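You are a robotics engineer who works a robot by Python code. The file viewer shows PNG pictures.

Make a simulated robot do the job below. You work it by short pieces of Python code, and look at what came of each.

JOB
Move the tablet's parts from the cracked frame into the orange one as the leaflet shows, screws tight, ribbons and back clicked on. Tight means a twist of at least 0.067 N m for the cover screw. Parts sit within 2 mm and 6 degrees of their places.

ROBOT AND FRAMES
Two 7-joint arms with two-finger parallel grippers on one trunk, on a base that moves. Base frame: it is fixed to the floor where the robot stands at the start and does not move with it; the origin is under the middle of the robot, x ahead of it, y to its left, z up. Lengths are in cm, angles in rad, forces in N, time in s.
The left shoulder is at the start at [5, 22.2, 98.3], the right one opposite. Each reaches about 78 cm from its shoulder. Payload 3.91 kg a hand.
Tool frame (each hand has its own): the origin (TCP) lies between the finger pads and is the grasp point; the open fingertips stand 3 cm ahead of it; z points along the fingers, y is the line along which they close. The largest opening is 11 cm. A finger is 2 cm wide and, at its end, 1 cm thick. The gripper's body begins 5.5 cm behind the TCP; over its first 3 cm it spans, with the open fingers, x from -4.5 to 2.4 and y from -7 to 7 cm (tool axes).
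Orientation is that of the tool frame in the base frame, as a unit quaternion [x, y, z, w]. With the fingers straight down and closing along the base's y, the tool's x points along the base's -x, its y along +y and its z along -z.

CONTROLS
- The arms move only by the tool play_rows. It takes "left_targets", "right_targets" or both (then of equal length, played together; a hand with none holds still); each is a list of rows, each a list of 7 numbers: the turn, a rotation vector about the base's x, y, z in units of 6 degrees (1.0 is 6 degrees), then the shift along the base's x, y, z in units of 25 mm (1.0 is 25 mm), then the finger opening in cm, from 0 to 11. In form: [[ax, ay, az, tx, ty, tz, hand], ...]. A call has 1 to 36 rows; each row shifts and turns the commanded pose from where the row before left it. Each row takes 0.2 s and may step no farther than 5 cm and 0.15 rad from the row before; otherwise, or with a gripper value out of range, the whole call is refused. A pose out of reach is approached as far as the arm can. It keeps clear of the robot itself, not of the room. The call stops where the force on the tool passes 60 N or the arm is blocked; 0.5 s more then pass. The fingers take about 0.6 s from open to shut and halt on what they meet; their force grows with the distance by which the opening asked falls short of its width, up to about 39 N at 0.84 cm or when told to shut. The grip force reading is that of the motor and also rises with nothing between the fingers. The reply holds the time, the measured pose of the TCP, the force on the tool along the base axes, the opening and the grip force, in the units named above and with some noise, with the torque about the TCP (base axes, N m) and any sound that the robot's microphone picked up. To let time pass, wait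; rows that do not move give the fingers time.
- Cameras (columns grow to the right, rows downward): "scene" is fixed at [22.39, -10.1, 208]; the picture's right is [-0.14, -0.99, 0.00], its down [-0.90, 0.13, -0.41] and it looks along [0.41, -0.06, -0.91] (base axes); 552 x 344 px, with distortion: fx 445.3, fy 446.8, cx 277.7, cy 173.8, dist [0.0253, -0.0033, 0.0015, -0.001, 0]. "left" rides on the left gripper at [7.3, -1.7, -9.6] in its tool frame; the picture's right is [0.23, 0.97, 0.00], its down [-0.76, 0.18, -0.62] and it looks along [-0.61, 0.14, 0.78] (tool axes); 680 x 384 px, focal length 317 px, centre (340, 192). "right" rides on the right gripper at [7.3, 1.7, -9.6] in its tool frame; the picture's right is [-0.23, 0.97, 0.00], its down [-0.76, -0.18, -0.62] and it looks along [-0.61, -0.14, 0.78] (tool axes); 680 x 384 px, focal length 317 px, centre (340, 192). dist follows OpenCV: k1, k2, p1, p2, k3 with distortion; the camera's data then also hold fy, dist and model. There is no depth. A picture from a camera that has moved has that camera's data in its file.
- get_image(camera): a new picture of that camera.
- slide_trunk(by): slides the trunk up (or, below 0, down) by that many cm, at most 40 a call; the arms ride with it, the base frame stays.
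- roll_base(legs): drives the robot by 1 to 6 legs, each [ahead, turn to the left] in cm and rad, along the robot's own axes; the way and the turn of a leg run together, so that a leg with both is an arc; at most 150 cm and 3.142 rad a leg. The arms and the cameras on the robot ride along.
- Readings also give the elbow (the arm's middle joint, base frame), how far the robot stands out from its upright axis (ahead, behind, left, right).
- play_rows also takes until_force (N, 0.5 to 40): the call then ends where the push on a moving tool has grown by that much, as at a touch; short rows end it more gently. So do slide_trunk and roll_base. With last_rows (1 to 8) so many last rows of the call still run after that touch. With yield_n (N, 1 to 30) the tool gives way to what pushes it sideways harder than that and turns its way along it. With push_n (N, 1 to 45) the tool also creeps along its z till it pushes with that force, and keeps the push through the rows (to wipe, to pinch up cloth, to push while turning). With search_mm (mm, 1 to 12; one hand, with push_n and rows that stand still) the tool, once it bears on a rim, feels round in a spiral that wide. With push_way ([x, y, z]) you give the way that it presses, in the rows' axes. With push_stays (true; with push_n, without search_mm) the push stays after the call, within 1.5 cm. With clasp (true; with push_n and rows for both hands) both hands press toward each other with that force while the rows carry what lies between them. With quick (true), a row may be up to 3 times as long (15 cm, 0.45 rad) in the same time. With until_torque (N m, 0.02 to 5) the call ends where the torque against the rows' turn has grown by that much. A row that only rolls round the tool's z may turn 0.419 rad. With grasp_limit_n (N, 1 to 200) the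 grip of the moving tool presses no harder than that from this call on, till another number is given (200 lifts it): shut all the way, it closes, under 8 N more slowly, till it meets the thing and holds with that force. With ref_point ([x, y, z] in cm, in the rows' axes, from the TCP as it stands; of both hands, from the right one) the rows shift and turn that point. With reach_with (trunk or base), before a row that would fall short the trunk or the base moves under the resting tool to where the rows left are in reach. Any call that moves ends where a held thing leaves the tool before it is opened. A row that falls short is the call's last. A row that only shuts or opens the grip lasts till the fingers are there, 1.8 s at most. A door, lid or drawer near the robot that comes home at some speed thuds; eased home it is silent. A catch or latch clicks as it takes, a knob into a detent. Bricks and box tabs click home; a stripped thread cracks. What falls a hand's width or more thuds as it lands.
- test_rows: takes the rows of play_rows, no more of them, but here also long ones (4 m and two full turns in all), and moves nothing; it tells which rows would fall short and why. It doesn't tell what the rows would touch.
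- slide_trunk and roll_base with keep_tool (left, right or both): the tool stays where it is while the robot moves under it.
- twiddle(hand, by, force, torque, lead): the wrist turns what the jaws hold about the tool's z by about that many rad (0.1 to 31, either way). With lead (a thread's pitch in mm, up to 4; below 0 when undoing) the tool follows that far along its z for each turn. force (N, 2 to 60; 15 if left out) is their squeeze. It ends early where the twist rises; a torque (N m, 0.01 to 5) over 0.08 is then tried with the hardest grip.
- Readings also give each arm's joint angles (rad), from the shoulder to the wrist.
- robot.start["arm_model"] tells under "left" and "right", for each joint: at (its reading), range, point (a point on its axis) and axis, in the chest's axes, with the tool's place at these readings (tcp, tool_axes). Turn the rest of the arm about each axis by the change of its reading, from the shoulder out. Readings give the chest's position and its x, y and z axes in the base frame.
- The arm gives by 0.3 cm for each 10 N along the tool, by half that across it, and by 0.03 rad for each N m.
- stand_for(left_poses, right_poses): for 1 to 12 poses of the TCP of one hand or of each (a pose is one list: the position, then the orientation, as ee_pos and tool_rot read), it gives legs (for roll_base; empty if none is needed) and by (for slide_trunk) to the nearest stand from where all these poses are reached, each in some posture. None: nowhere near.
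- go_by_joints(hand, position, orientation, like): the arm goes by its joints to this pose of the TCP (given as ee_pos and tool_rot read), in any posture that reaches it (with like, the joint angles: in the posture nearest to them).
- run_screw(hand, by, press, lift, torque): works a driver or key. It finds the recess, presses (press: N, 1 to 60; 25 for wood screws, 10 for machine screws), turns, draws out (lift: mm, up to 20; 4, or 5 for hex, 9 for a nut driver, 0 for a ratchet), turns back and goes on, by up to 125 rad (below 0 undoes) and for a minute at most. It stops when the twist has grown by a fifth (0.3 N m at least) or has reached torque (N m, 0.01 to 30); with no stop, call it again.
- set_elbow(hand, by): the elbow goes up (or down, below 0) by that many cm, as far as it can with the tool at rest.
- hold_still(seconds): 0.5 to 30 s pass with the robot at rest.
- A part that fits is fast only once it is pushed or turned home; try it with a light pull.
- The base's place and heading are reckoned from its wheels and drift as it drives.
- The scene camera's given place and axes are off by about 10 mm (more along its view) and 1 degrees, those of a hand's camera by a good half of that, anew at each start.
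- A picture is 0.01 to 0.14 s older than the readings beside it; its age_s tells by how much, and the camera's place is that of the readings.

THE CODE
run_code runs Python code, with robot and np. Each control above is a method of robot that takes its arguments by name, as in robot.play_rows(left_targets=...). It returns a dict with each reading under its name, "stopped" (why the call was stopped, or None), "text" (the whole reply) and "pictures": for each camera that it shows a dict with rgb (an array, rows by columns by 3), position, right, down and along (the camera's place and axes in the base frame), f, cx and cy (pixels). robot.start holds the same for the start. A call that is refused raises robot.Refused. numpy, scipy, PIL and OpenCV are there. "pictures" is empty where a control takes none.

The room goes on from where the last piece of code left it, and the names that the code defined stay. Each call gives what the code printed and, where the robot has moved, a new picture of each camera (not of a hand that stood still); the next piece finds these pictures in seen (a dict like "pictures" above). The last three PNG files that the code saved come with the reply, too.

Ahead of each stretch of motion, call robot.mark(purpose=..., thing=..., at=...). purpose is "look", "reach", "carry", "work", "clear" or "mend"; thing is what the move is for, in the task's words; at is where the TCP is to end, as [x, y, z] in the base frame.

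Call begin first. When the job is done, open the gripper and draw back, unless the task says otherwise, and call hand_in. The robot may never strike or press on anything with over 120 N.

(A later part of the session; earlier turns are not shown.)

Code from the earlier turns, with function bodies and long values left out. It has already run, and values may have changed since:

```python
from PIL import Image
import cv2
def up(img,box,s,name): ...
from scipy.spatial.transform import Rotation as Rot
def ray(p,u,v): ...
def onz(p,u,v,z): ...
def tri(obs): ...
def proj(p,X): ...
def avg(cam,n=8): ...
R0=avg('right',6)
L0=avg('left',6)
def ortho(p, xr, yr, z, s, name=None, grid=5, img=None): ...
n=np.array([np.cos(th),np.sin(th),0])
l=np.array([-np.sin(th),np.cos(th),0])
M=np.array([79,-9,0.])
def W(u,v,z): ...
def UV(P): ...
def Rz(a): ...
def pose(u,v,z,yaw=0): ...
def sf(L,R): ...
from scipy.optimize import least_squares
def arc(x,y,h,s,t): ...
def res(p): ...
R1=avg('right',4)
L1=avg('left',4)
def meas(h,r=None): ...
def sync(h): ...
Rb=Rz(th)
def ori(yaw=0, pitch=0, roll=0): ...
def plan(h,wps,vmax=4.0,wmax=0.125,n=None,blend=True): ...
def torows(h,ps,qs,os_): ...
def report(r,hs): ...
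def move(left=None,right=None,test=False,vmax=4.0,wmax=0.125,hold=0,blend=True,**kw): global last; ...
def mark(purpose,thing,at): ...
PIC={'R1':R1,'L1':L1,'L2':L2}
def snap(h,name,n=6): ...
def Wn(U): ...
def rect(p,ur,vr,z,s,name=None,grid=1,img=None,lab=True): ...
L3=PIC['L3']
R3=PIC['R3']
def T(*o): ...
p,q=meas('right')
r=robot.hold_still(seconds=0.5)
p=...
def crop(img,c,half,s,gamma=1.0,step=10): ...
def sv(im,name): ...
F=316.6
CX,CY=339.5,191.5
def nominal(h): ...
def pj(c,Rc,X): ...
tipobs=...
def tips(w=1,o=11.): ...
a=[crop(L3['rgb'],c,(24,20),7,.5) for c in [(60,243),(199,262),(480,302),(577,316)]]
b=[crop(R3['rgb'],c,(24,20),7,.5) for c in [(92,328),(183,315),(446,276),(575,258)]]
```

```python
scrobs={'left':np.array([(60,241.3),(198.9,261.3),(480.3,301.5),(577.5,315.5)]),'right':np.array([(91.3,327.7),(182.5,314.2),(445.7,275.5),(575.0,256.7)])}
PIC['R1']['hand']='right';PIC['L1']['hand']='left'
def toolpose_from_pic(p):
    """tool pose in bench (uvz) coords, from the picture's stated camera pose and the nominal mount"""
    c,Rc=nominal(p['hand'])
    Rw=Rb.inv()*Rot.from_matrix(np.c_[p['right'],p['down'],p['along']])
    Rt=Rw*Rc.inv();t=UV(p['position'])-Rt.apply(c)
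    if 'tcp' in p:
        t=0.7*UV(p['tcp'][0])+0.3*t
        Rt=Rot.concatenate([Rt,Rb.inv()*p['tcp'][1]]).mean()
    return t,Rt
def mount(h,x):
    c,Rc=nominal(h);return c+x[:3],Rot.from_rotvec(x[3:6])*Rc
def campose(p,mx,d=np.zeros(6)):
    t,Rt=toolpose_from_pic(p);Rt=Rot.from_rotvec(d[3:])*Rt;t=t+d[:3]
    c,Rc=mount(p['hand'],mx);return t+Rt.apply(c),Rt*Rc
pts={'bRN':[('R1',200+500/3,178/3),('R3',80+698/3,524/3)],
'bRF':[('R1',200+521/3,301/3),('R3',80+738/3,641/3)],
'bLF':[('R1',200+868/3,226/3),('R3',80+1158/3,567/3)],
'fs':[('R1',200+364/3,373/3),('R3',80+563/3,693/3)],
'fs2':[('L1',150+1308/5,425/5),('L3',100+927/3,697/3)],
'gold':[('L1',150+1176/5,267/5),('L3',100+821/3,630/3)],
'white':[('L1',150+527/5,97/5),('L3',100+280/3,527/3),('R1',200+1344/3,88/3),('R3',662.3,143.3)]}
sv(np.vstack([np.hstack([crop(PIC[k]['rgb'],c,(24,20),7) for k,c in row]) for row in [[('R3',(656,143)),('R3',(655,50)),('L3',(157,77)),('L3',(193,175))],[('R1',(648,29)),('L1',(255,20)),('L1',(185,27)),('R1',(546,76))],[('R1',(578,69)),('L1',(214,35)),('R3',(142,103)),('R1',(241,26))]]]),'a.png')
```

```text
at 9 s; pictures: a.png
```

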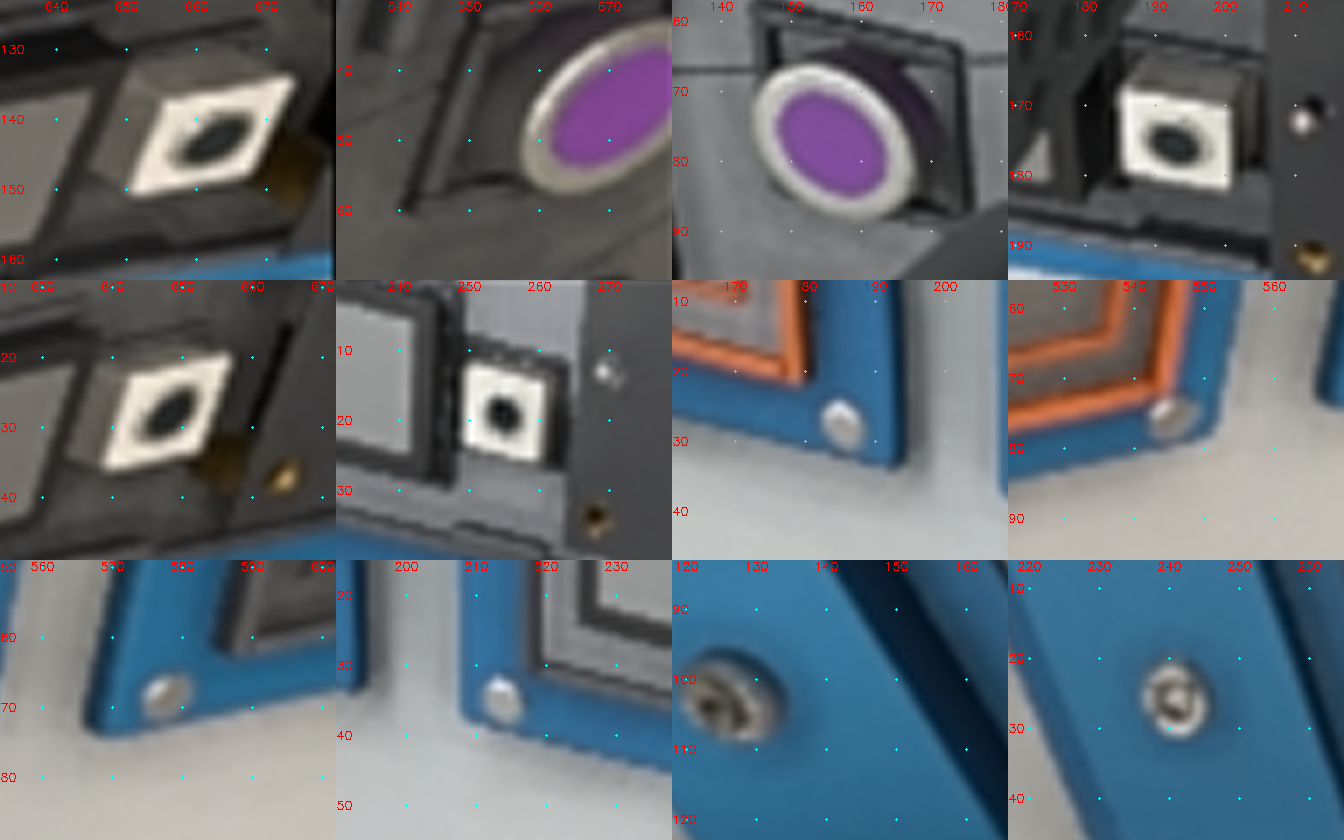

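```python
for k in pts: pts[k]=[(a,b-.35,c-.35) for a,b,c in pts[k]]
pts['white']=[('L1',254.8,19.0),('L3',193.1,175.6),('R1',648.0,28.5),('R3',662.3,143.3)]
pts['purple']=[('L3',156,77.3),('R3',671.7,45.6)]
pts['fs3']=[('L1',185.3,27.3),('R1',545.4,75.5)]
pts['fs4']=[('L1',213.8,34.9),('R1',577.8,68.1)]
def BA(pts,verbose=True):
    names=sorted({o[0] for v in pts.values() for o in v});keys=list(pts)
    X0=np.array([UV(tri([(PIC[a],b,c) for a,b,c in pts[k]])[0]) for k in keys])
    x0=np.r_[np.zeros(12),1.0,[2.4,5.0,-4.5],[2.4,3,-4.5],np.zeros(6*len(names)),X0.ravel()]
    def un(x): return {'left':x[:6],'right':x[6:12]},x[12],x[13:19].reshape(2,3),dict(zip(names,x[19:19+6*len(names)].reshape(-1,6))),x[19+6*len(names):].reshape(-1,3)
    def res(x):
        mx,w,S,D,X=un(x);r=[]
        SS=np.array([S[0]*[1,-1,1],S[1]*[1,-1,1],S[1],S[0]])
        for h in mx:
            r+=[(pj(*mount(h,mx[h]),tips(w))-tipobs[h]).ravel()/.4,(pj(*mount(h,mx[h]),SS)-scrobs[h]).ravel()/.4,mx[h][:3]/.35,mx[h][3:]/.01]
        r.append([(w-1)/.05])
        cp={k:campose(PIC[k],mx[PIC[k]['hand']],D[k]) for k in names}
        for k in names: r+=[D[k][:3]/.06,D[k][3:]/.002]
        for i,k in enumerate(keys):
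            for a,b,c in pts[k]: r.append((pj(*cp[a],X[i])[0]-[b,c])/.4)
        return np.concatenate(r)
    s=least_squares(res,x0);mx,w,S,D,X=un(s.x)
    cov=np.linalg.inv(s.jac.T@s.jac)
    if verbose:
        print('cost',2*s.cost,len(s.fun)-len(s.x));print(mx,w,S);print('sd',np.sqrt(np.diag(cov))[:12]);print(D);print(dict(zip(keys,X)))
        for h in mx: print(pj(*mount(h,mx[h]),tips(w))-tipobs[h])
    return mx,D,dict(zip(keys,X))
MX,D,XP=BA(pts)
def rect2(k,ur,vr,z,s,name=None,grid=1,cp=None,gamma=1):
    p=PIC[k];cp=cp or campose(p,MX[p['hand']],D.get(k,np.zeros(6)))
    us=ur[1]-(np.arange(int(round((ur[1]-ur[0])*s))))/s; vs=vr[1]-(np.arange(int(round((vr[1]-vr[0])*s))))/s
    U,V=np.meshgrid(us,vs,indexing='ij')
    uv=pj(*cp,np.c_[U.ravel(),V.ravel(),np.full(U.size,z)]).reshape(U.shape+(2,)).astype(np.float32)
    im=cv2.remap(p['rgb'],uv[...,0],uv[...,1],cv2.INTER_CUBIC)
    if gamma!=1: im=(255*(im/255.)**gamma).astype(np.uint8)
    if grid:
        for x in np.arange(np.ceil(ur[0]/grid)*grid,ur[1],grid):
            r=int(round((ur[1]-x)*s));cv2.putText(im,'%g'%round(x,2),(2,r+4),0,.4,(255,0,0),1)
            for y in np.arange(np.ceil(vr[0]/grid)*grid,vr[1],grid):
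                c=int(round((vr[1]-y)*s)); cv2.drawMarker(im,(c,r),(0,255,255),cv2.MARKER_CROSS,3,1)
        for y in np.arange(np.ceil(vr[0]/grid)*grid,vr[1],grid):
            c=int(round((vr[1]-y)*s));cv2.putText(im,'%g'%round(y,2),(c-10,12),0,.4,(255,0,0),1)
    if name: sv(im,name)
    return im
rect2('R3',(-14,5),(-28,0),77,50,'a.png');rect2('R1',(-14,5),(-28,0),77,50,'b.png');
```

```text
cost 15.534943112723347 40
{'left': array([-0.507,  0.505,  0.109,  0.003,  0.004, -0.   ]), 'right': array([-0.161,  0.056,  0.111, -0.006, -0.005,  0.008])} 0.9527096784994676 [[ 2.318  4.529 -6.241]
 [ 2.319  2.486 -6.24 ]]
sd [0.051 0.03  0.031 0.001 0.004 0.002 0.051 0.04  0.033 0.002 0.004 0.002]
{'L1': array([-0.031,  0.002, -0.003,  0.   ,  0.001, -0.   ]), 'L3': array([ 0.026, -0.003, -0.007, -0.   , -0.   ,  0.   ]), 'R1': array([ 0.032, -0.025,  0.006, -0.   , -0.001, -0.001]), 'R3': array([-0.027,  0.026,  0.005,  0.   ,  0.   ,  0.001])}
{'bRN': array([ -2.193, -19.711,  78.005]), 'bRF': array([  2.127, -19.754,  78.003]), 'bLF': array([ 2.391, -7.731, 77.777]), 'fs': array([  4.09 , -26.17 ,  76.775]), 'fs2': array([ 4.629, 26.681, 76.513]), 'gold': array([ 1.403, 21.863, 77.964]), 'white': array([ 1.389,  6.664, 77.807]), 'purple': array([-6.166,  4.599, 77.695]), 'fs3': array([ 4.404, -1.372, 76.549]), 'fs4': array([ 4.433,  1.861, 76.529])}
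[[-0.043  0.291]
 [ 0.199 -0.141]
 [-0.034 -0.098]
 [-0.133  0.065]]
[[ 0.076  0.076]
 [-0.194  0.151]
 [ 0.115 -0.376]
 [-0.086  0.095]]
at 9 s; pictures: a.png, b.png
```

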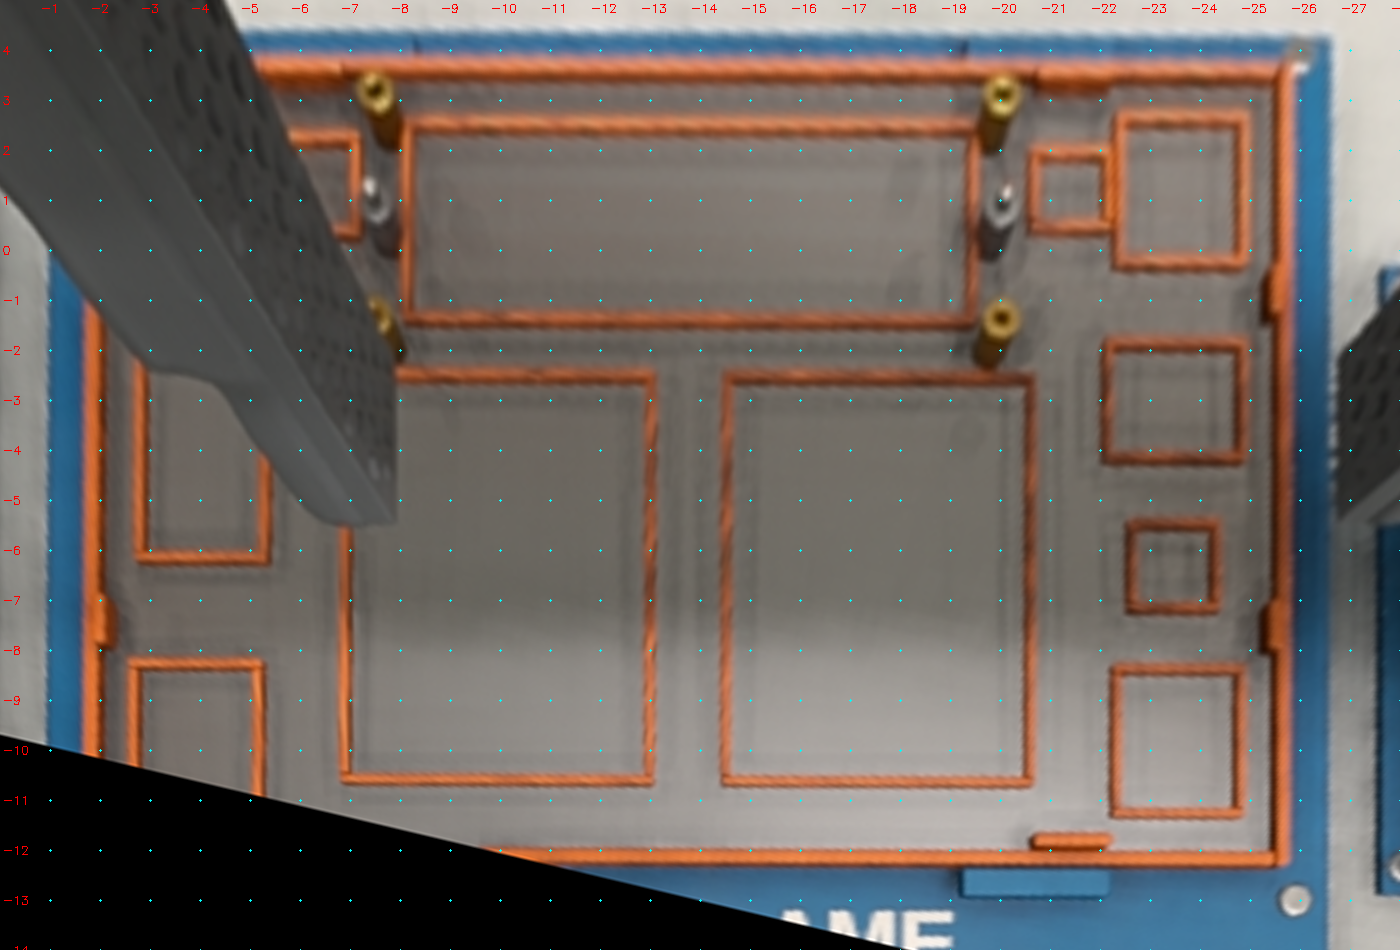

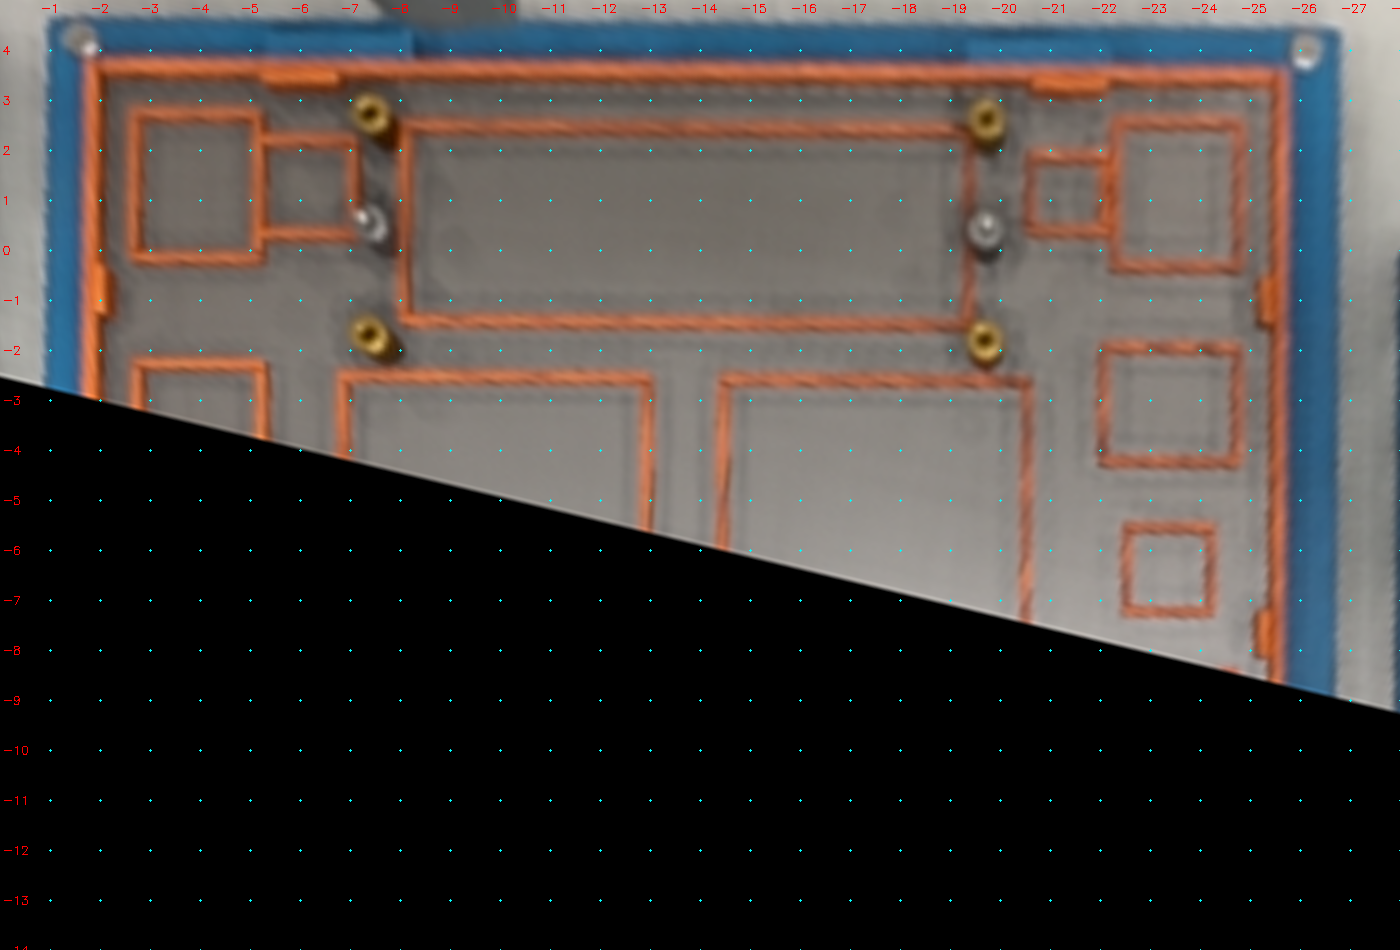

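```python
from scipy.ndimage import map_coordinates
box0={'spFL':(-.15,2.75,-5.2,-2.72),'spFR':(-.3,2.65,-24.82,-22.33),'spNR':(-11.27,-8.35,-24.78,-22.3),'spNL':(-11.15,-8.25,-5.17,-2.68),
'gold':(.32,2.25,-7.15,-5.25),'white':(.42,1.95,-22.15,-20.65),'red':(-4.17,-1.85,-24.85,-22.12),'purple':(-7.17,-5.48,-24.3,-22.6),'blue':(-6.12,-2.25,-5.3,-2.78),
'batL':(-10.6,-2.5,-13,-6.9),'batR':(-10.63,-2.56,-20.57,-14.5),'board':(-1.4,2.5,-19.42,-8.13),'wall':(-12.15,3.6,-25.6,-1.9)}
FN=np.array([-4.28,-13.75,77.0,0.006])  # new frame: u,v,z of rib mid height,yaw
def f2w(Fp,P):
    P=np.atleast_2d(P).astype(float);c,s=np.cos(Fp[3]),np.sin(Fp[3])
    return np.c_[Fp[0]+c*P[:,0]-s*P[:,1],Fp[1]+s*P[:,0]+c*P[:,1],Fp[2]+P[:,2]]
def w2f(Fp,P):
    P=np.atleast_2d(P)-Fp[:3];c,s=np.cos(Fp[3]),np.sin(Fp[3])
    return np.c_[c*P[:,0]+s*P[:,1],-s*P[:,0]+c*P[:,1],P[:,2]]
FN[3]=-0.006
BOX={}
for k,(a0,a1,b0,b1) in box0.items():
    c=w2f(FN,[(a0+a1)/2,(b0+b1)/2,77])[0];BOX[k]=np.array([c[0]-(a1-a0)/2,c[0]+(a1-a0)/2,c[1]-(b1-b0)/2,c[1]+(b1-b0)/2])
BK=list(BOX);ZW=0.15
def back(cp,px,z):
    px=np.atleast_2d(px);d=cp[1].apply(np.c_[(px[:,0]-CX)/F,(px[:,1]-CY)/F,np.ones(len(px))])
    return cp[0]+d*((z-cp[0][2])/d[:,2])[:,None]
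def orange(p):
    if 'or' not in p:
        im=p['rgb'].astype(float);p['or']=(im[...,0]-0.5*im[...,1]-0.5*im[...,2])/(im.sum(2)/3+25)
    return p['or']
def detect(p,cp,Fp=None,rng=0.33,keys=None):
    Fp=FN if Fp is None else Fp
    O=orange(p);out=[];ts=np.linspace(-rng,rng,45)
    for bi,k in enumerate(BK):
        if keys and k not in keys: continue
        b=BOX[k];z=ZW if k=='wall' else 0
        for e in range(4):
            if (k,e) in [('gold',3),('white',2),('spFL',2),('spFR',3)]:
                if k in('gold','white'): continue
            lo,hi=(b[2],b[3]) if e<2 else (b[0],b[1])
            for s_ in np.arange(lo+.35,hi-.3,.3):
                if k=='wall' and ((e<2 and 6.6<abs(s_)<8.8) or (e>=2 and 2.3<abs(s_)<4.5)): continue
                if k=='spFL' and e==2 and s_>b[0]+.3: continue
                if k=='spFR' and e==3 and b[0]+.45<s_<b[1]-.45: continue
                prof=0
                for ds in(-.08,0,.08):
                    P=np.c_[b[e]+ts,np.full(45,s_+ds),np.full(45,z)] if e<2 else np.c_[np.full(45,s_+ds),b[e]+ts,np.full(45,z)]
                    if k=='wall': P[:,0 if e<2 else 1]=b[e]+ts*1.4
                    Wd=f2w(Fp,P)
                    if (cp[1].inv().apply(Wd[22]-cp[0]))[2]<3: prof=None;break
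                    px=pj(*cp,Wd)
                    if px.min()<2 or px[:,0].max()>677 or px[:,1].max()>381: prof=None;break
                    prof=prof+map_coordinates(O,[px[:,1],px[:,0]],order=1)/3
                    if ds==0: px0=px
                if prof is None: continue
                mx=prof.max()
                if mx<.45 or prof[0]>.25*mx or prof[-1]>.25*mx: continue
                hm=prof>mx*.5;idx=np.where(hm)[0]
                if idx[-1]-idx[0]+1!=len(idx): continue
                i0=idx[0]-(prof[idx[0]]-mx*.5)/(prof[idx[0]]-prof[idx[0]-1]);i1=idx[-1]+(prof[idx[-1]]-mx*.5)/(prof[idx[-1]]-prof[idx[-1]+1])
                ic=(i0+i1)/2;scale=np.linalg.norm(px0[-1]-px0[0])/(2*rng)
                out.append([bi,e,np.interp(ic,range(45),px0[:,0]),np.interp(ic,range(45),px0[:,1]),scale,(i1-i0)*2*rng/44*(1.4 if k=='wall' else 1)])
    return np.array(out).reshape(-1,6)
def ribres(det,cp,Fp,Bm,zw):
    bi=det[:,0].astype(int);e=det[:,1].astype(int)
    P=w2f(Fp,back(cp,det[:,2:4],Fp[2]+zw*(bi==len(BK)-1)))
    return np.where(e<2,P[:,0],P[:,1])-Bm[bi,e]
DET={}
for k in ['R1','R3','L1','L3']:
    p=PIC[k];cp=campose(p,MX[p['hand']],D[k]);DET[k]=detect(p,cp);print(k,len(DET[k]),np.std(ribres(DET[k],cp,FN,np.array([BOX[b] for b in BK]),ZW)))
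def BA2(pts,DET,verbose=True,freemodel=True):
    global MX,D,XP,FN,ZW,TW
    names=sorted({o[0] for v in pts.values() for o in v}|set(DET));keys=list(pts);N=len(names)
    X0=np.array([UV(tri([(PIC[a],b,c) for a,b,c in pts[k]])[0]) if k not in XP else XP[k] for k in keys])
    B0=np.array([BOX[b] for b in BK]);nb=B0.size
    x0=np.r_[MX['left'],MX['right'],.95,[2.32,4.53,-6.24],[2.32,2.49,-6.24],FN,ZW,B0.ravel(),np.concatenate([D.get(k,np.zeros(6)) for k in names]),X0.ravel()]
    def un(x): return {'left':x[:6],'right':x[6:12]},x[12],x[13:19].reshape(2,3),x[19:23],x[23],x[24:24+nb].reshape(-1,4),dict(zip(names,x[24+nb:24+nb+6*N].reshape(-1,6))),x[24+nb+6*N:].reshape(-1,3)
    TP={k:toolpose_from_pic(PIC[k]) for k in names};NM={h:nominal(h) for h in('left','right')}
    def res(x):
        mx,w,S,Fp,zw,Bm,Dd,X=un(x);r=[]
        SS=np.array([S[0]*[1,-1,1],S[1]*[1,-1,1],S[1],S[0]]);mt={}
        for h in mx:
            mt[h]=(NM[h][0]+mx[h][:3],Rot.from_rotvec(mx[h][3:])*NM[h][1])
            r+=[(pj(*mt[h],tips(w))-tipobs[h]).ravel()/.3,(pj(*mt[h],SS)-scrobs[h]).ravel()/.3,mx[h][:3]/.35,mx[h][3:]/.01]
        r.append([(w-1)/.05,(zw-.15)/.2]);r.append((Bm-B0).ravel()/.5)
        r.append([(Bm[:4,:2].mean())/.002,(Bm[:4,2:].mean())/.002])
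        r.append((Bm[:4,:2].mean(1)*[1,1,-1,-1]-np.abs(Bm[:4,:2].mean(1)).mean())/.01);r.append((Bm[:4,2:].mean(1)*[1,-1,-1,1]-np.abs(Bm[:4,2:].mean(1)).mean())/.01)
        r.append((np.diff(Bm[:4,:2]).ravel()-np.diff(Bm[:4,:2]).mean())/.01);r.append((np.diff(Bm[:4,2:]).ravel()-np.diff(Bm[:4,2:]).mean())/.01)
        cp={}
        for k in names:
            t,Rt=TP[k];Rt=Rot.from_rotvec(Dd[k][3:])*Rt;c,Rc=mt[PIC[k]['hand']];cp[k]=(t+Dd[k][:3]+Rt.apply(c),Rt*Rc)
            r+=[Dd[k][:3]/(.05 if 'tcp' in PIC[k] else .07),Dd[k][3:]/.0015]
        for i,k in enumerate(keys):
            for a,b,c in pts[k]: r.append((pj(*cp[a],X[i])[0]-[b,c])/.4)
        for k,d in DET.items():
            if len(d): r.append(ribres(d,cp[k],Fp,Bm,zw)*d[:,4]/.5)
        return np.concatenate(r)
    s=least_squares(res,x0,loss='soft_l1',f_scale=2,x_scale='jac',max_nfev=25);MX,TW,S,FN,ZW,Bm,Dd,X=un(s.x);D.update(Dd);XP.update(dict(zip(keys,X)))
    for i,b in enumerate(BK): BOX[b]=Bm[i].copy()
    if verbose:
        sd=np.sqrt(np.diag(np.linalg.inv(s.jac.T@s.jac)))
        print('cost',2*s.cost,len(s.fun)-len(s.x));print(MX,TW,'\nFN',FN.round(4).tolist(),ZW);print('sd',sd[:12],sd[19:24])
        for k in names: print(k,D[k],np.std(ribres(DET[k],campose(PIC[k],MX[PIC[k]['hand']],D[k]),FN,Bm,ZW)).round(3) if k in DET and len(DET[k]) else '')
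        print({k:XP[k] for k in keys})
        for b in BK: x=BOX[b];print(b,'c',np.array([(x[0]+x[1])/2,(x[2]+x[3])/2]),'size',np.array([x[1]-x[0],x[3]-x[2]]))
import time;t0=time.time();BA2(pts,DET);print(time.time()-t0)
```

```text
R1 217 0.07124166328878913
R3 426 0.03223847528966242
L1 18 0.07790031082916025
L3 68 0.04495610139389102
cost 57.73613720620996 783
{'left': array([-0.501,  0.502,  0.113,  0.003,  0.003, -0.001]), 'right': array([-0.153,  0.063,  0.118, -0.006, -0.005,  0.008])} 0.9526037269027648 
FN [-4.2515, -13.7398, 76.9859, -0.006] 0.01991204231647983
sd [0.024 0.018 0.017 0.001 0.002 0.001 0.023 0.025 0.018 0.001 0.002 0.001] [0.049 0.048 0.07  0.001 0.017]
L1 [-0.076 -0.023  0.054 -0.001  0.001 -0.001] 0.013
L3 [ 0.044 -0.017 -0.038  0.001  0.     0.   ] 0.015
R1 [ 0.058 -0.063  0.046 -0.001 -0.001  0.   ] 0.006
R3 [-0.035  0.071 -0.013 -0.    -0.     0.   ] 0.005
{'bRN': array([ -2.062, -19.744,  77.797]), 'bRF': array([  2.275, -19.784,  77.831]), 'bLF': array([ 2.497, -7.691, 77.656]), 'fs': array([  4.254, -26.252,  76.601]), 'fs2': array([ 4.616, 26.656, 76.516]), 'gold': array([ 1.382, 21.835, 77.977]), 'white': array([ 1.391,  6.646, 77.804]), 'purple': array([-6.151,  4.602, 77.683]), 'fs3': array([ 4.388, -1.431, 76.621]), 'fs4': array([ 4.418,  1.802, 76.593])}
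spFL c [5.509 9.809] size [2.879 2.488]
spFR c [ 5.507 -9.812] size [2.883 2.49 ]
spNR c [-5.511 -9.805] size [2.883 2.487]
spNL c [-5.505  9.808] size [2.884 2.487]
gold c [5.515 7.605] size [1.882 1.857]
white c [ 5.519 -7.622] size [1.514 1.491]
red c [ 1.292 -9.715] size [2.282 2.696]
purple c [-2.014 -9.707] size [1.683 1.677]
blue c [0.005 9.712] size [3.886 2.483]
batL c [-2.306  3.804] size [8.089 6.085]
batR c [-2.31  -3.801] size [8.085 6.084]
board c [4.82  0.003] size [ 3.92  11.314]
wall c [-0.022 -0.003] size [15.71  23.676]
3.8620290756225586
at 9 s; pictures: none, as the robot has not moved
```

```python
FO=FN.copy();FO[:2]=f2w(FN,[0,28.04,0])[0,:2]
def cpose(k): p=PIC[k];return p.get('cp') or campose(p,MX[p['hand']],D.get(k,np.zeros(6)))
def overlay(k,c,half,s,polys,gamma=.7,cp=None,step=20):
    im=crop(PIC[k]['rgb'],c,half,s,gamma,step);x0,y0=int(c[0]-half[0]),int(c[1]-half[1]);cp=cp or cpose(k)
    for P,col in polys:
        px=(pj(*cp,P)-[x0,y0])*s
        if len(px)==1: cv2.drawMarker(im,tuple(int(round(x)) for x in px[0]),col,cv2.MARKER_CROSS,9,1)
        else: cv2.polylines(im,[np.round(px*16).astype(np.int32)],True,col,1,cv2.LINE_AA,4)
    return im
def rectpoly(Fp,c,size,z):
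    a,b=size[0]/2,size[1]/2;return f2w(Fp,[[c[0]-a,c[1]-b,z-Fp[2]],[c[0]+a,c[1]-b,z-Fp[2]],[c[0]+a,c[1]+b,z-Fp[2]],[c[0]-a,c[1]+b,z-Fp[2]]])
def cen(k): x=BOX[k];return np.array([(x[0]+x[1])/2,(x[2]+x[3])/2])
def siz(k): x=BOX[k];return np.array([x[1]-x[0],x[3]-x[2]])
def pockets(Fp): return [(rectpoly(Fp,cen(k),siz(k),Fp[2]),(0,255,0)) for k in BK]
sv(overlay('L3',(430,140),(90,100),6,pockets(FO),.6),'a.png')
sv(overlay('L3',(200,100),(100,100),6,pockets(FO),.6),'b.png')
sv(np.hstack([overlay('R3',(630,90),(50,90),6,pockets(FO),.6),overlay('R1',(630,90),(50,90),6,pockets(FO),.6)]),'c.png')
```

```text
at 9 s; pictures: a.png, b.png, c.png
```

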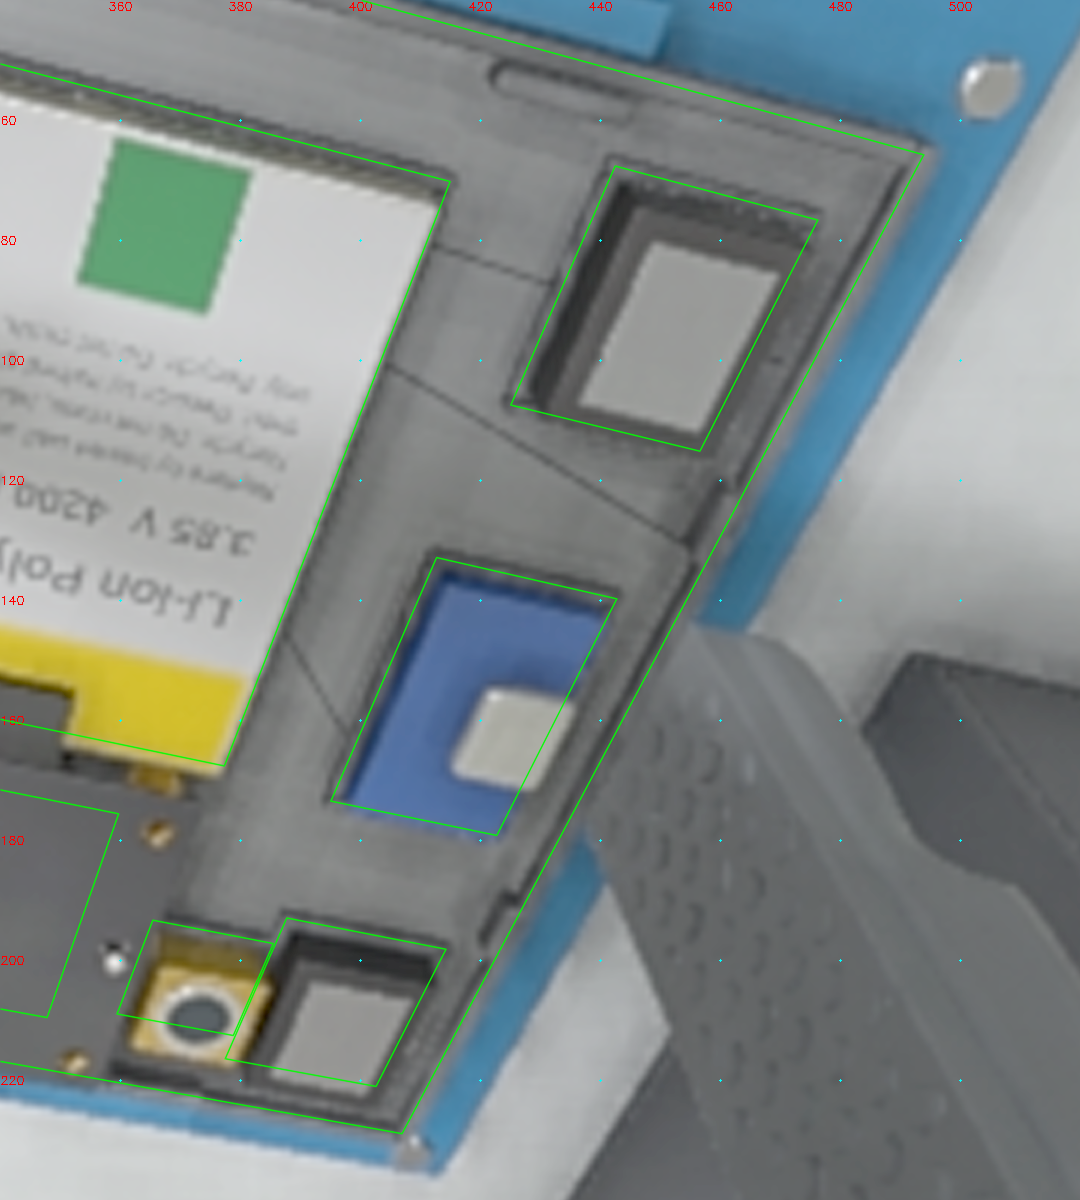

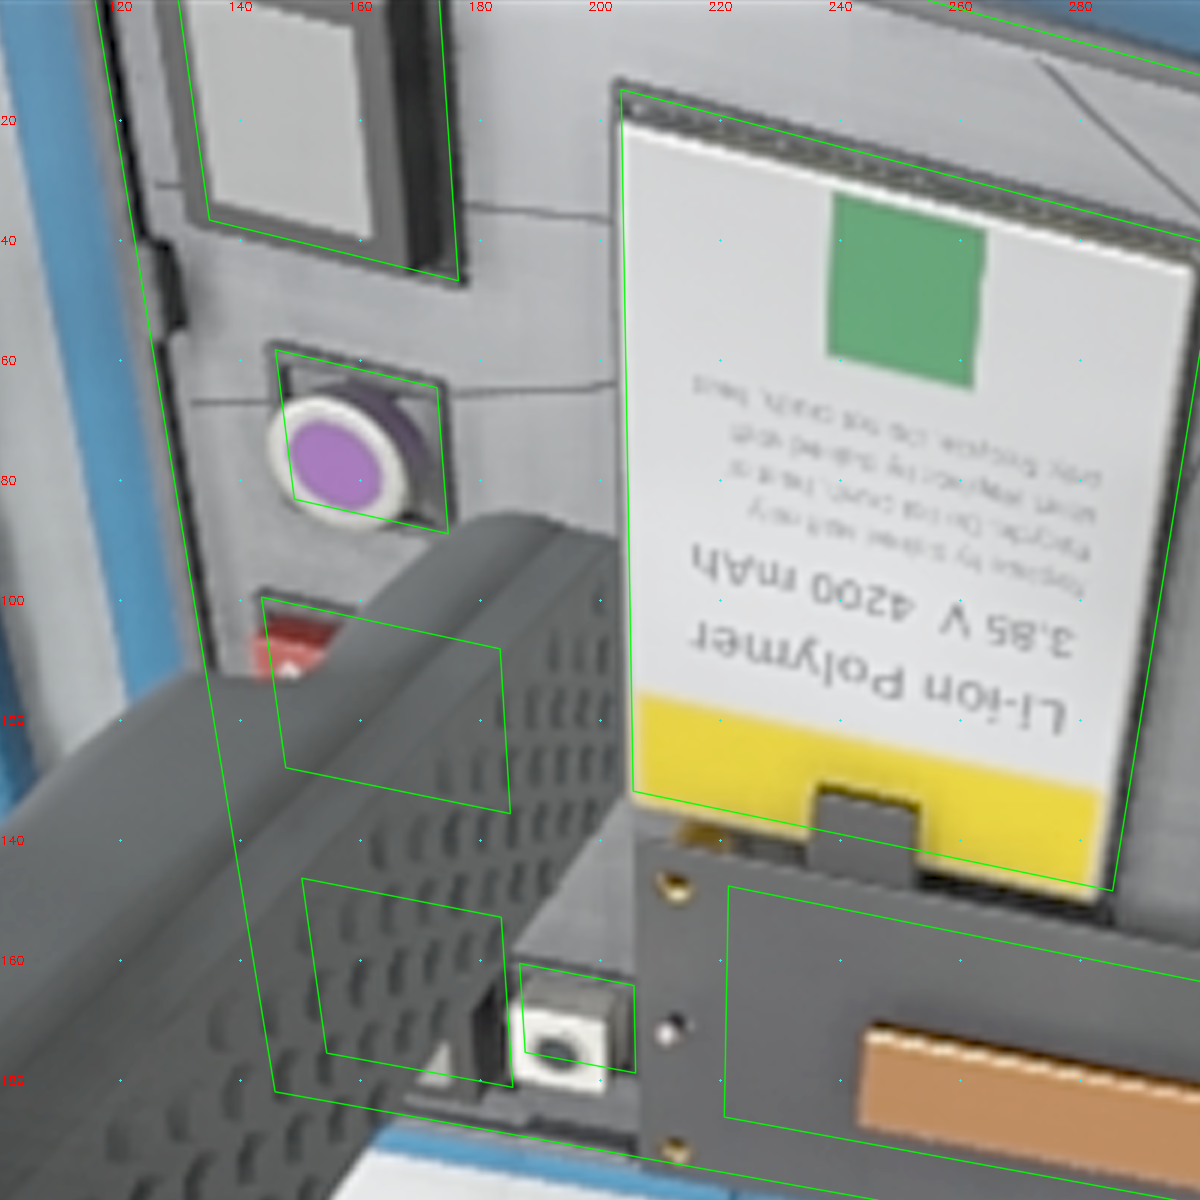

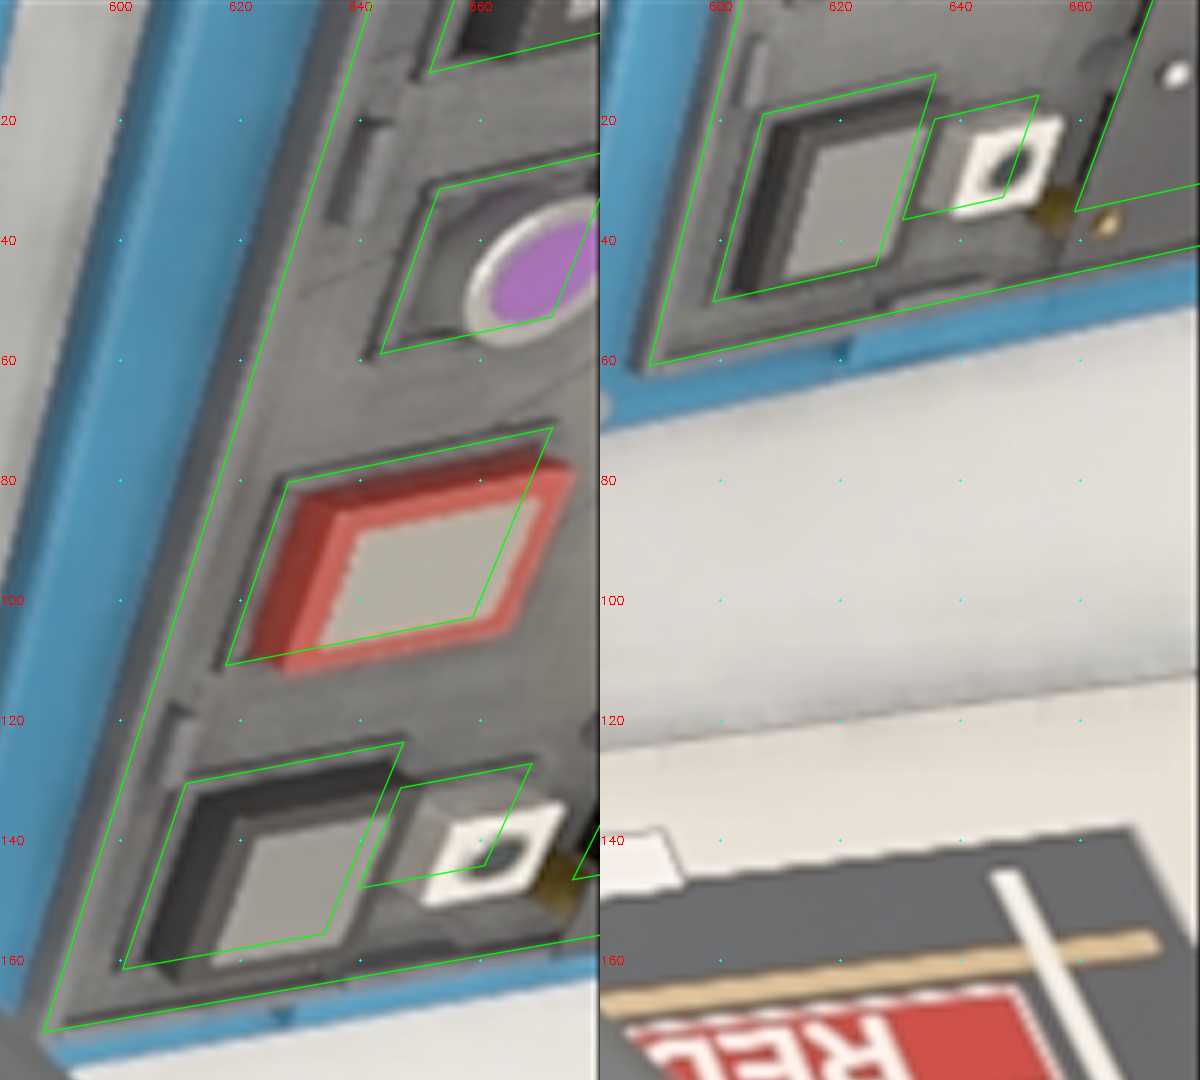

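```python
FO[:2]=f2w(FN,[0,28.0,0])[0,:2]
def height(k,px,key,Fp=None):
    Fp=FO if Fp is None else Fp
    best=min((np.linalg.norm(w2f(Fp,back(cpose(k),px,z))[:,:2].mean(0)-cen(key)),z) for z in np.arange(76.8,79,.01))
    P=w2f(Fp,back(cpose(k),px,best[1]))[:,:2]-cen(key)
    print(key,k,np.round(best,3),P.ravel())
height('L3',[(449,80),(470,85.3),(456.7,112.3),(436.3,107.3)],'spNL')
height('L3',[(392,203),(408.7,206.3),(401.3,222.5),(384.5,219)],'spFL')
height('R1',[(616.7,25),(634.7,20.7),(627.5,42.5),(610.5,46.3)],'spFR')
height('R3',[(636.3,85.3),(676,77),(664.3,105.3),(627,113)],'red')
height('L3',[(414.3,136.7),(443,143),(424,180),(397,175)],'blue')
height('L3',[(203.3,20),(299.3,44.7),(282.3,150.3),(205.5,134.3)],'batR')
height('L3',[(367.3,200.7),(385.3,204),(379,217.7),(361.5,214.3)],'gold')
height('R3',[(655.3,138),(674,133.5),(668,147),(650.3,151)],'white')
height('L3',[(156,77.3)],'purple')
for wall in(0,1):
    A_=[];b_=[]
    for k in ['R3','R1']:
        d=DET[k];cp=cpose(k);P=back(cp,d[:,2:4],77)-cp[0]
        t=np.abs(np.where(d[:,1]<2,P[:,0],P[:,1])/P[:,2]);m=(d[:,0]==12)==bool(wall)
        A_.append(np.c_[np.ones(m.sum()),t[m]]);b_.append(d[m,5])
        print(k,wall,np.linalg.lstsq(A_[-1],b_[-1],rcond=None)[0])
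# cover
for k,px in [('L3',[(212.3,147.7),(212.3,191.7),(366.3,178.7),(352.3,216.7),(211,171.7),(359,200.3)])]:
    for z in(77.8,77.95,78.1): print(z,w2f(FO,back(cpose(k),px,z))[:,:2].ravel())
print(w2f(FN,[XP['bRN'],XP['bRF'],XP['bLF']]))
rect2('L3',(-5,5),(5,24),77.95,75,'a.png',gamma=.6);rect2('L1',(-5,5),(5,24),77.95,75,'b.png',gamma=.6);
```

```text
spNL L3 [ 0.022 77.8  ] [-0.991 -0.751 -1.002  0.763  0.959  0.789  0.959 -0.76 ]
spFL L3 [ 0.036 77.74 ] [-1.015 -0.76  -1.004  0.79   0.997  0.862  0.946 -0.773]
spFR R1 [ 0.012 77.8  ] [-0.968 -0.752 -0.983  0.779  0.953  0.753  0.956 -0.758]
red R3 [ 0.009 77.66 ] [-1.02  -1.204 -1.032  1.165  0.991  1.204  1.027 -1.155]
blue L3 [ 0.065 77.38 ] [-1.847 -1.109 -1.866  1.231  1.75   1.225  1.804 -1.141]
batR L3 [ 0.046 77.52 ] [-3.892 -2.84  -3.901  2.933  3.936  2.902  3.925 -2.826]
gold L3 [ 0.055 77.84 ] [-0.839 -0.746 -0.853  0.878  0.819  0.858  0.796 -0.785]
white R3 [ 0.048 77.76 ] [-0.58  -0.604 -0.681  0.605  0.508  0.644  0.592 -0.543]
purple L3 [ 0.02 77.62] [0.015 0.013]
R3 0 [0.232 0.188]
R1 0 [0.31  0.179]
R3 1 [0.302 0.14 ]
R1 1 [0.336 0.207]
77.8 [ 2.485 -6.054  6.859 -6.062  2.486  6.107  6.821  6.112  4.782 -6.159  4.834  6.165]
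77.95 [ 2.382 -6.008  6.726 -6.017  2.384  6.065  6.688  6.071  4.663 -6.113  4.715  6.123]
78.1 [ 2.28  -5.962  6.592 -5.971  2.282  6.024  6.555  6.029  4.545 -6.066  4.596  6.081]
[[ 2.225 -5.991  0.811]
 [ 6.562 -6.005  0.845]
 [ 6.712  6.089  0.67 ]]
at 9 s; pictures: a.png, b.png
```

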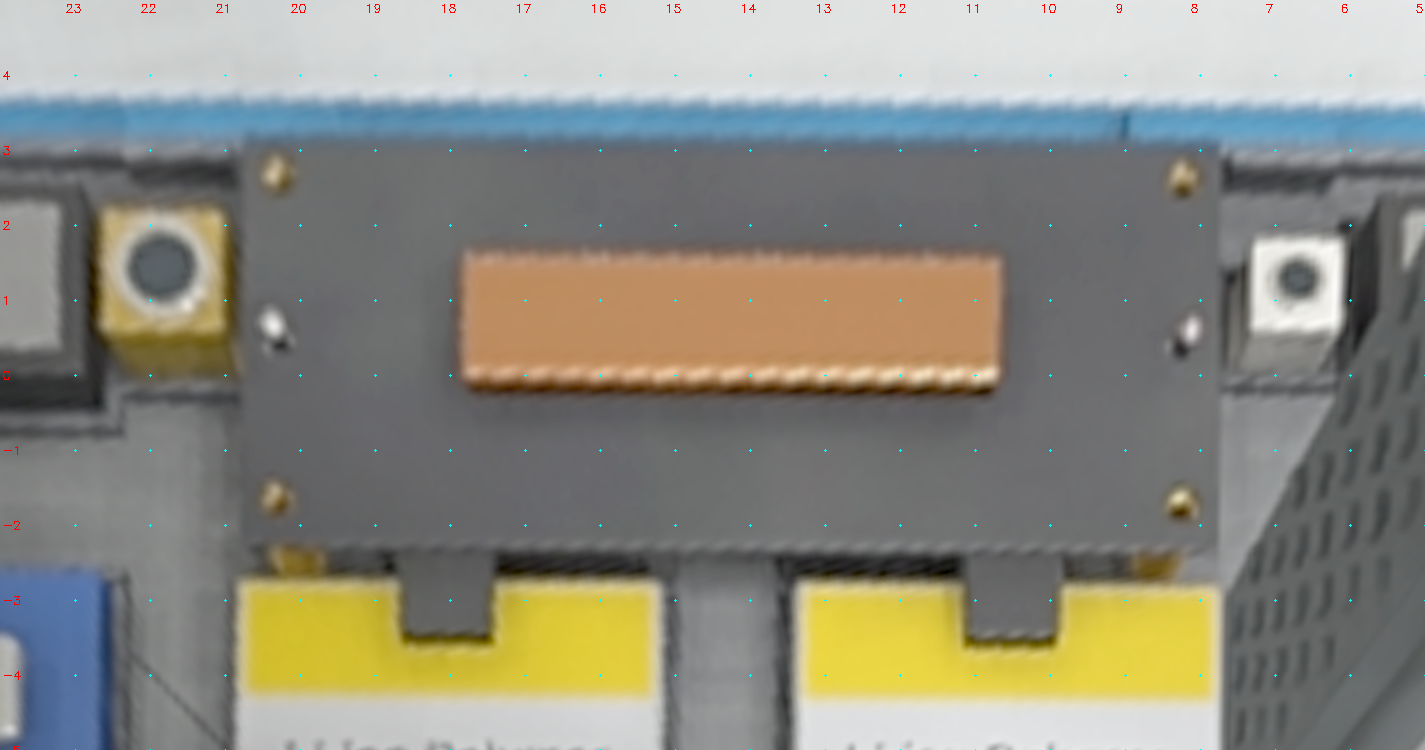

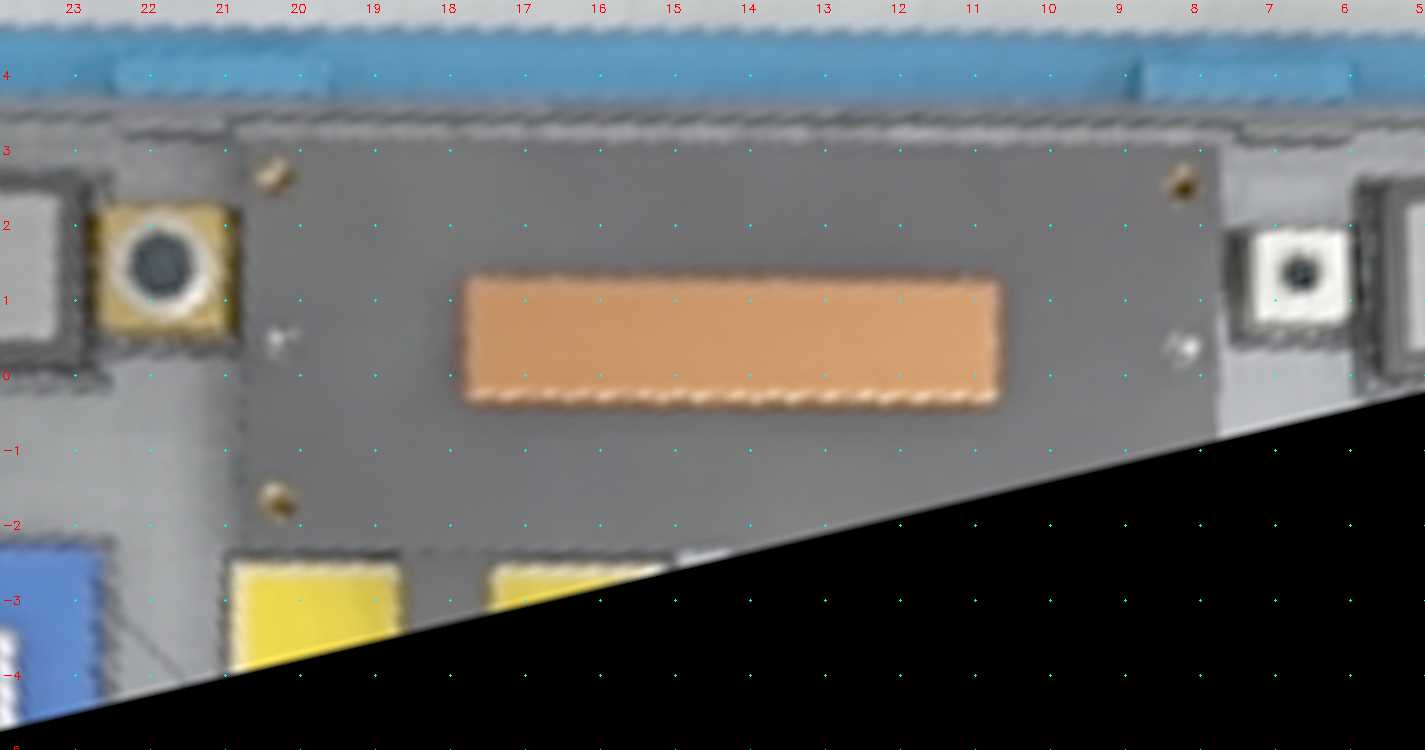

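```python
print('crate foot',back(cpose('L3'),[(492.5,149.5)],76.1))
for z in(81,82,83,84,85): print(z,back(cpose('L3'),[(531.7,200)],z),back(cpose('L1'),[(472,4),(415,136),(665,63)],z).ravel())
print('sign',back(cpose('L1'),[(344,132),(10,31)],76.1),back(cpose('R1'),[(366,152),(676,111)],76.1))
print('cyl',back(cpose('L1'),[(377,121)],76.1),back(cpose('L1'),[(377,132)],80))
print('strip',back(cpose('R3'),[(125,103.7),(151,141),(173,172.5)],78.5))
X,e=tri([(PIC['R1'],241,26),(PIC['R3'],151,141)]);print(UV(X),e)
for yaw in(0,np.pi/2):
  for Fp,k in((FO,'spFL'),(FN,'spFL'),(FN,'spNL'),(FN,'board')):
    P=f2w(Fp,[*cen(k),0])[0];move(left=[(W(P[0],P[1],80.2),ori(yaw),3)],test=True)
for yaw in(0,-np.pi/2):
  for Fp,k in((FO,'spFR'),(FN,'spFR'),(FO,'batR'),(FO,'board')):
    P=f2w(Fp,[*cen(k),0])[0];move(right=[(W(P[0],P[1],80.2),ori(yaw),3)],test=True)
```

```text
crate foot [[-5.67  30.082 76.1  ]]
81 [[-4.706 31.738 81.   ]] [-5.705 28.203 81.     9.424 28.197 81.    -5.468 51.7   81.   ]
82 [[-5.335 30.769 82.   ]] [-5.751 27.82  82.     8.961 27.814 82.    -5.521 50.67  82.   ]
83 [[-5.963 29.8   83.   ]] [-5.798 27.437 83.     8.498 27.432 83.    -5.575 49.641 83.   ]
84 [[-6.591 28.831 84.   ]] [-5.845 27.055 84.     8.035 27.049 84.    -5.628 48.612 84.   ]
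85 [[-7.22  27.862 85.   ]] [-5.892 26.672 85.     7.572 26.666 85.    -5.682 47.582 85.   ]
sign [[ 13.465  19.852  76.1  ]
 [  9.745 -21.901  76.1  ]] [[  9.614 -21.801  76.1  ]
 [ 12.649  14.485  76.1  ]]
cyl [[10.713 23.97  76.1  ]] [[10.49  23.526 80.   ]]
strip [[-10.926 -29.905  78.5  ]
 [ -8.052 -29.902  78.5  ]
 [ -5.219 -29.896  78.5  ]]
[ -8.041 -30.724  77.934] [0.07706205758749364, 0.07706205758749471]
6 every row is in reach
8 every row is in reach
7 every row is in reach
10 every row is in reach
15 every row is in reach
15 every row is in reach
15 every row is in reach
15 every row is in reach
8 every row is in reach
6 every row is in reach
9 right hand would fall short: row 7, 8, 9 (row 7: the arm would meet the other arm; short by 1.4 cm and 0.0 rad; the last pose is in reach with the trunk moved by 20.0 cm; with reach_with the robot looks for a place from which the rows are in reach)
10 every row is in reach
15 every row is in reach
15 every row is in reach
15 right hand would fall short: row 12, 13, 14, 15 (row 12: the arm would meet the other arm; short by 0.9 cm and 0.052 rad; the last pose is in reach with the trunk moved by 20.0 cm; with reach_with the robot looks for a place from which the rows are in reach)
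15 every row is in reach
at 9 s; pictures: scene
```

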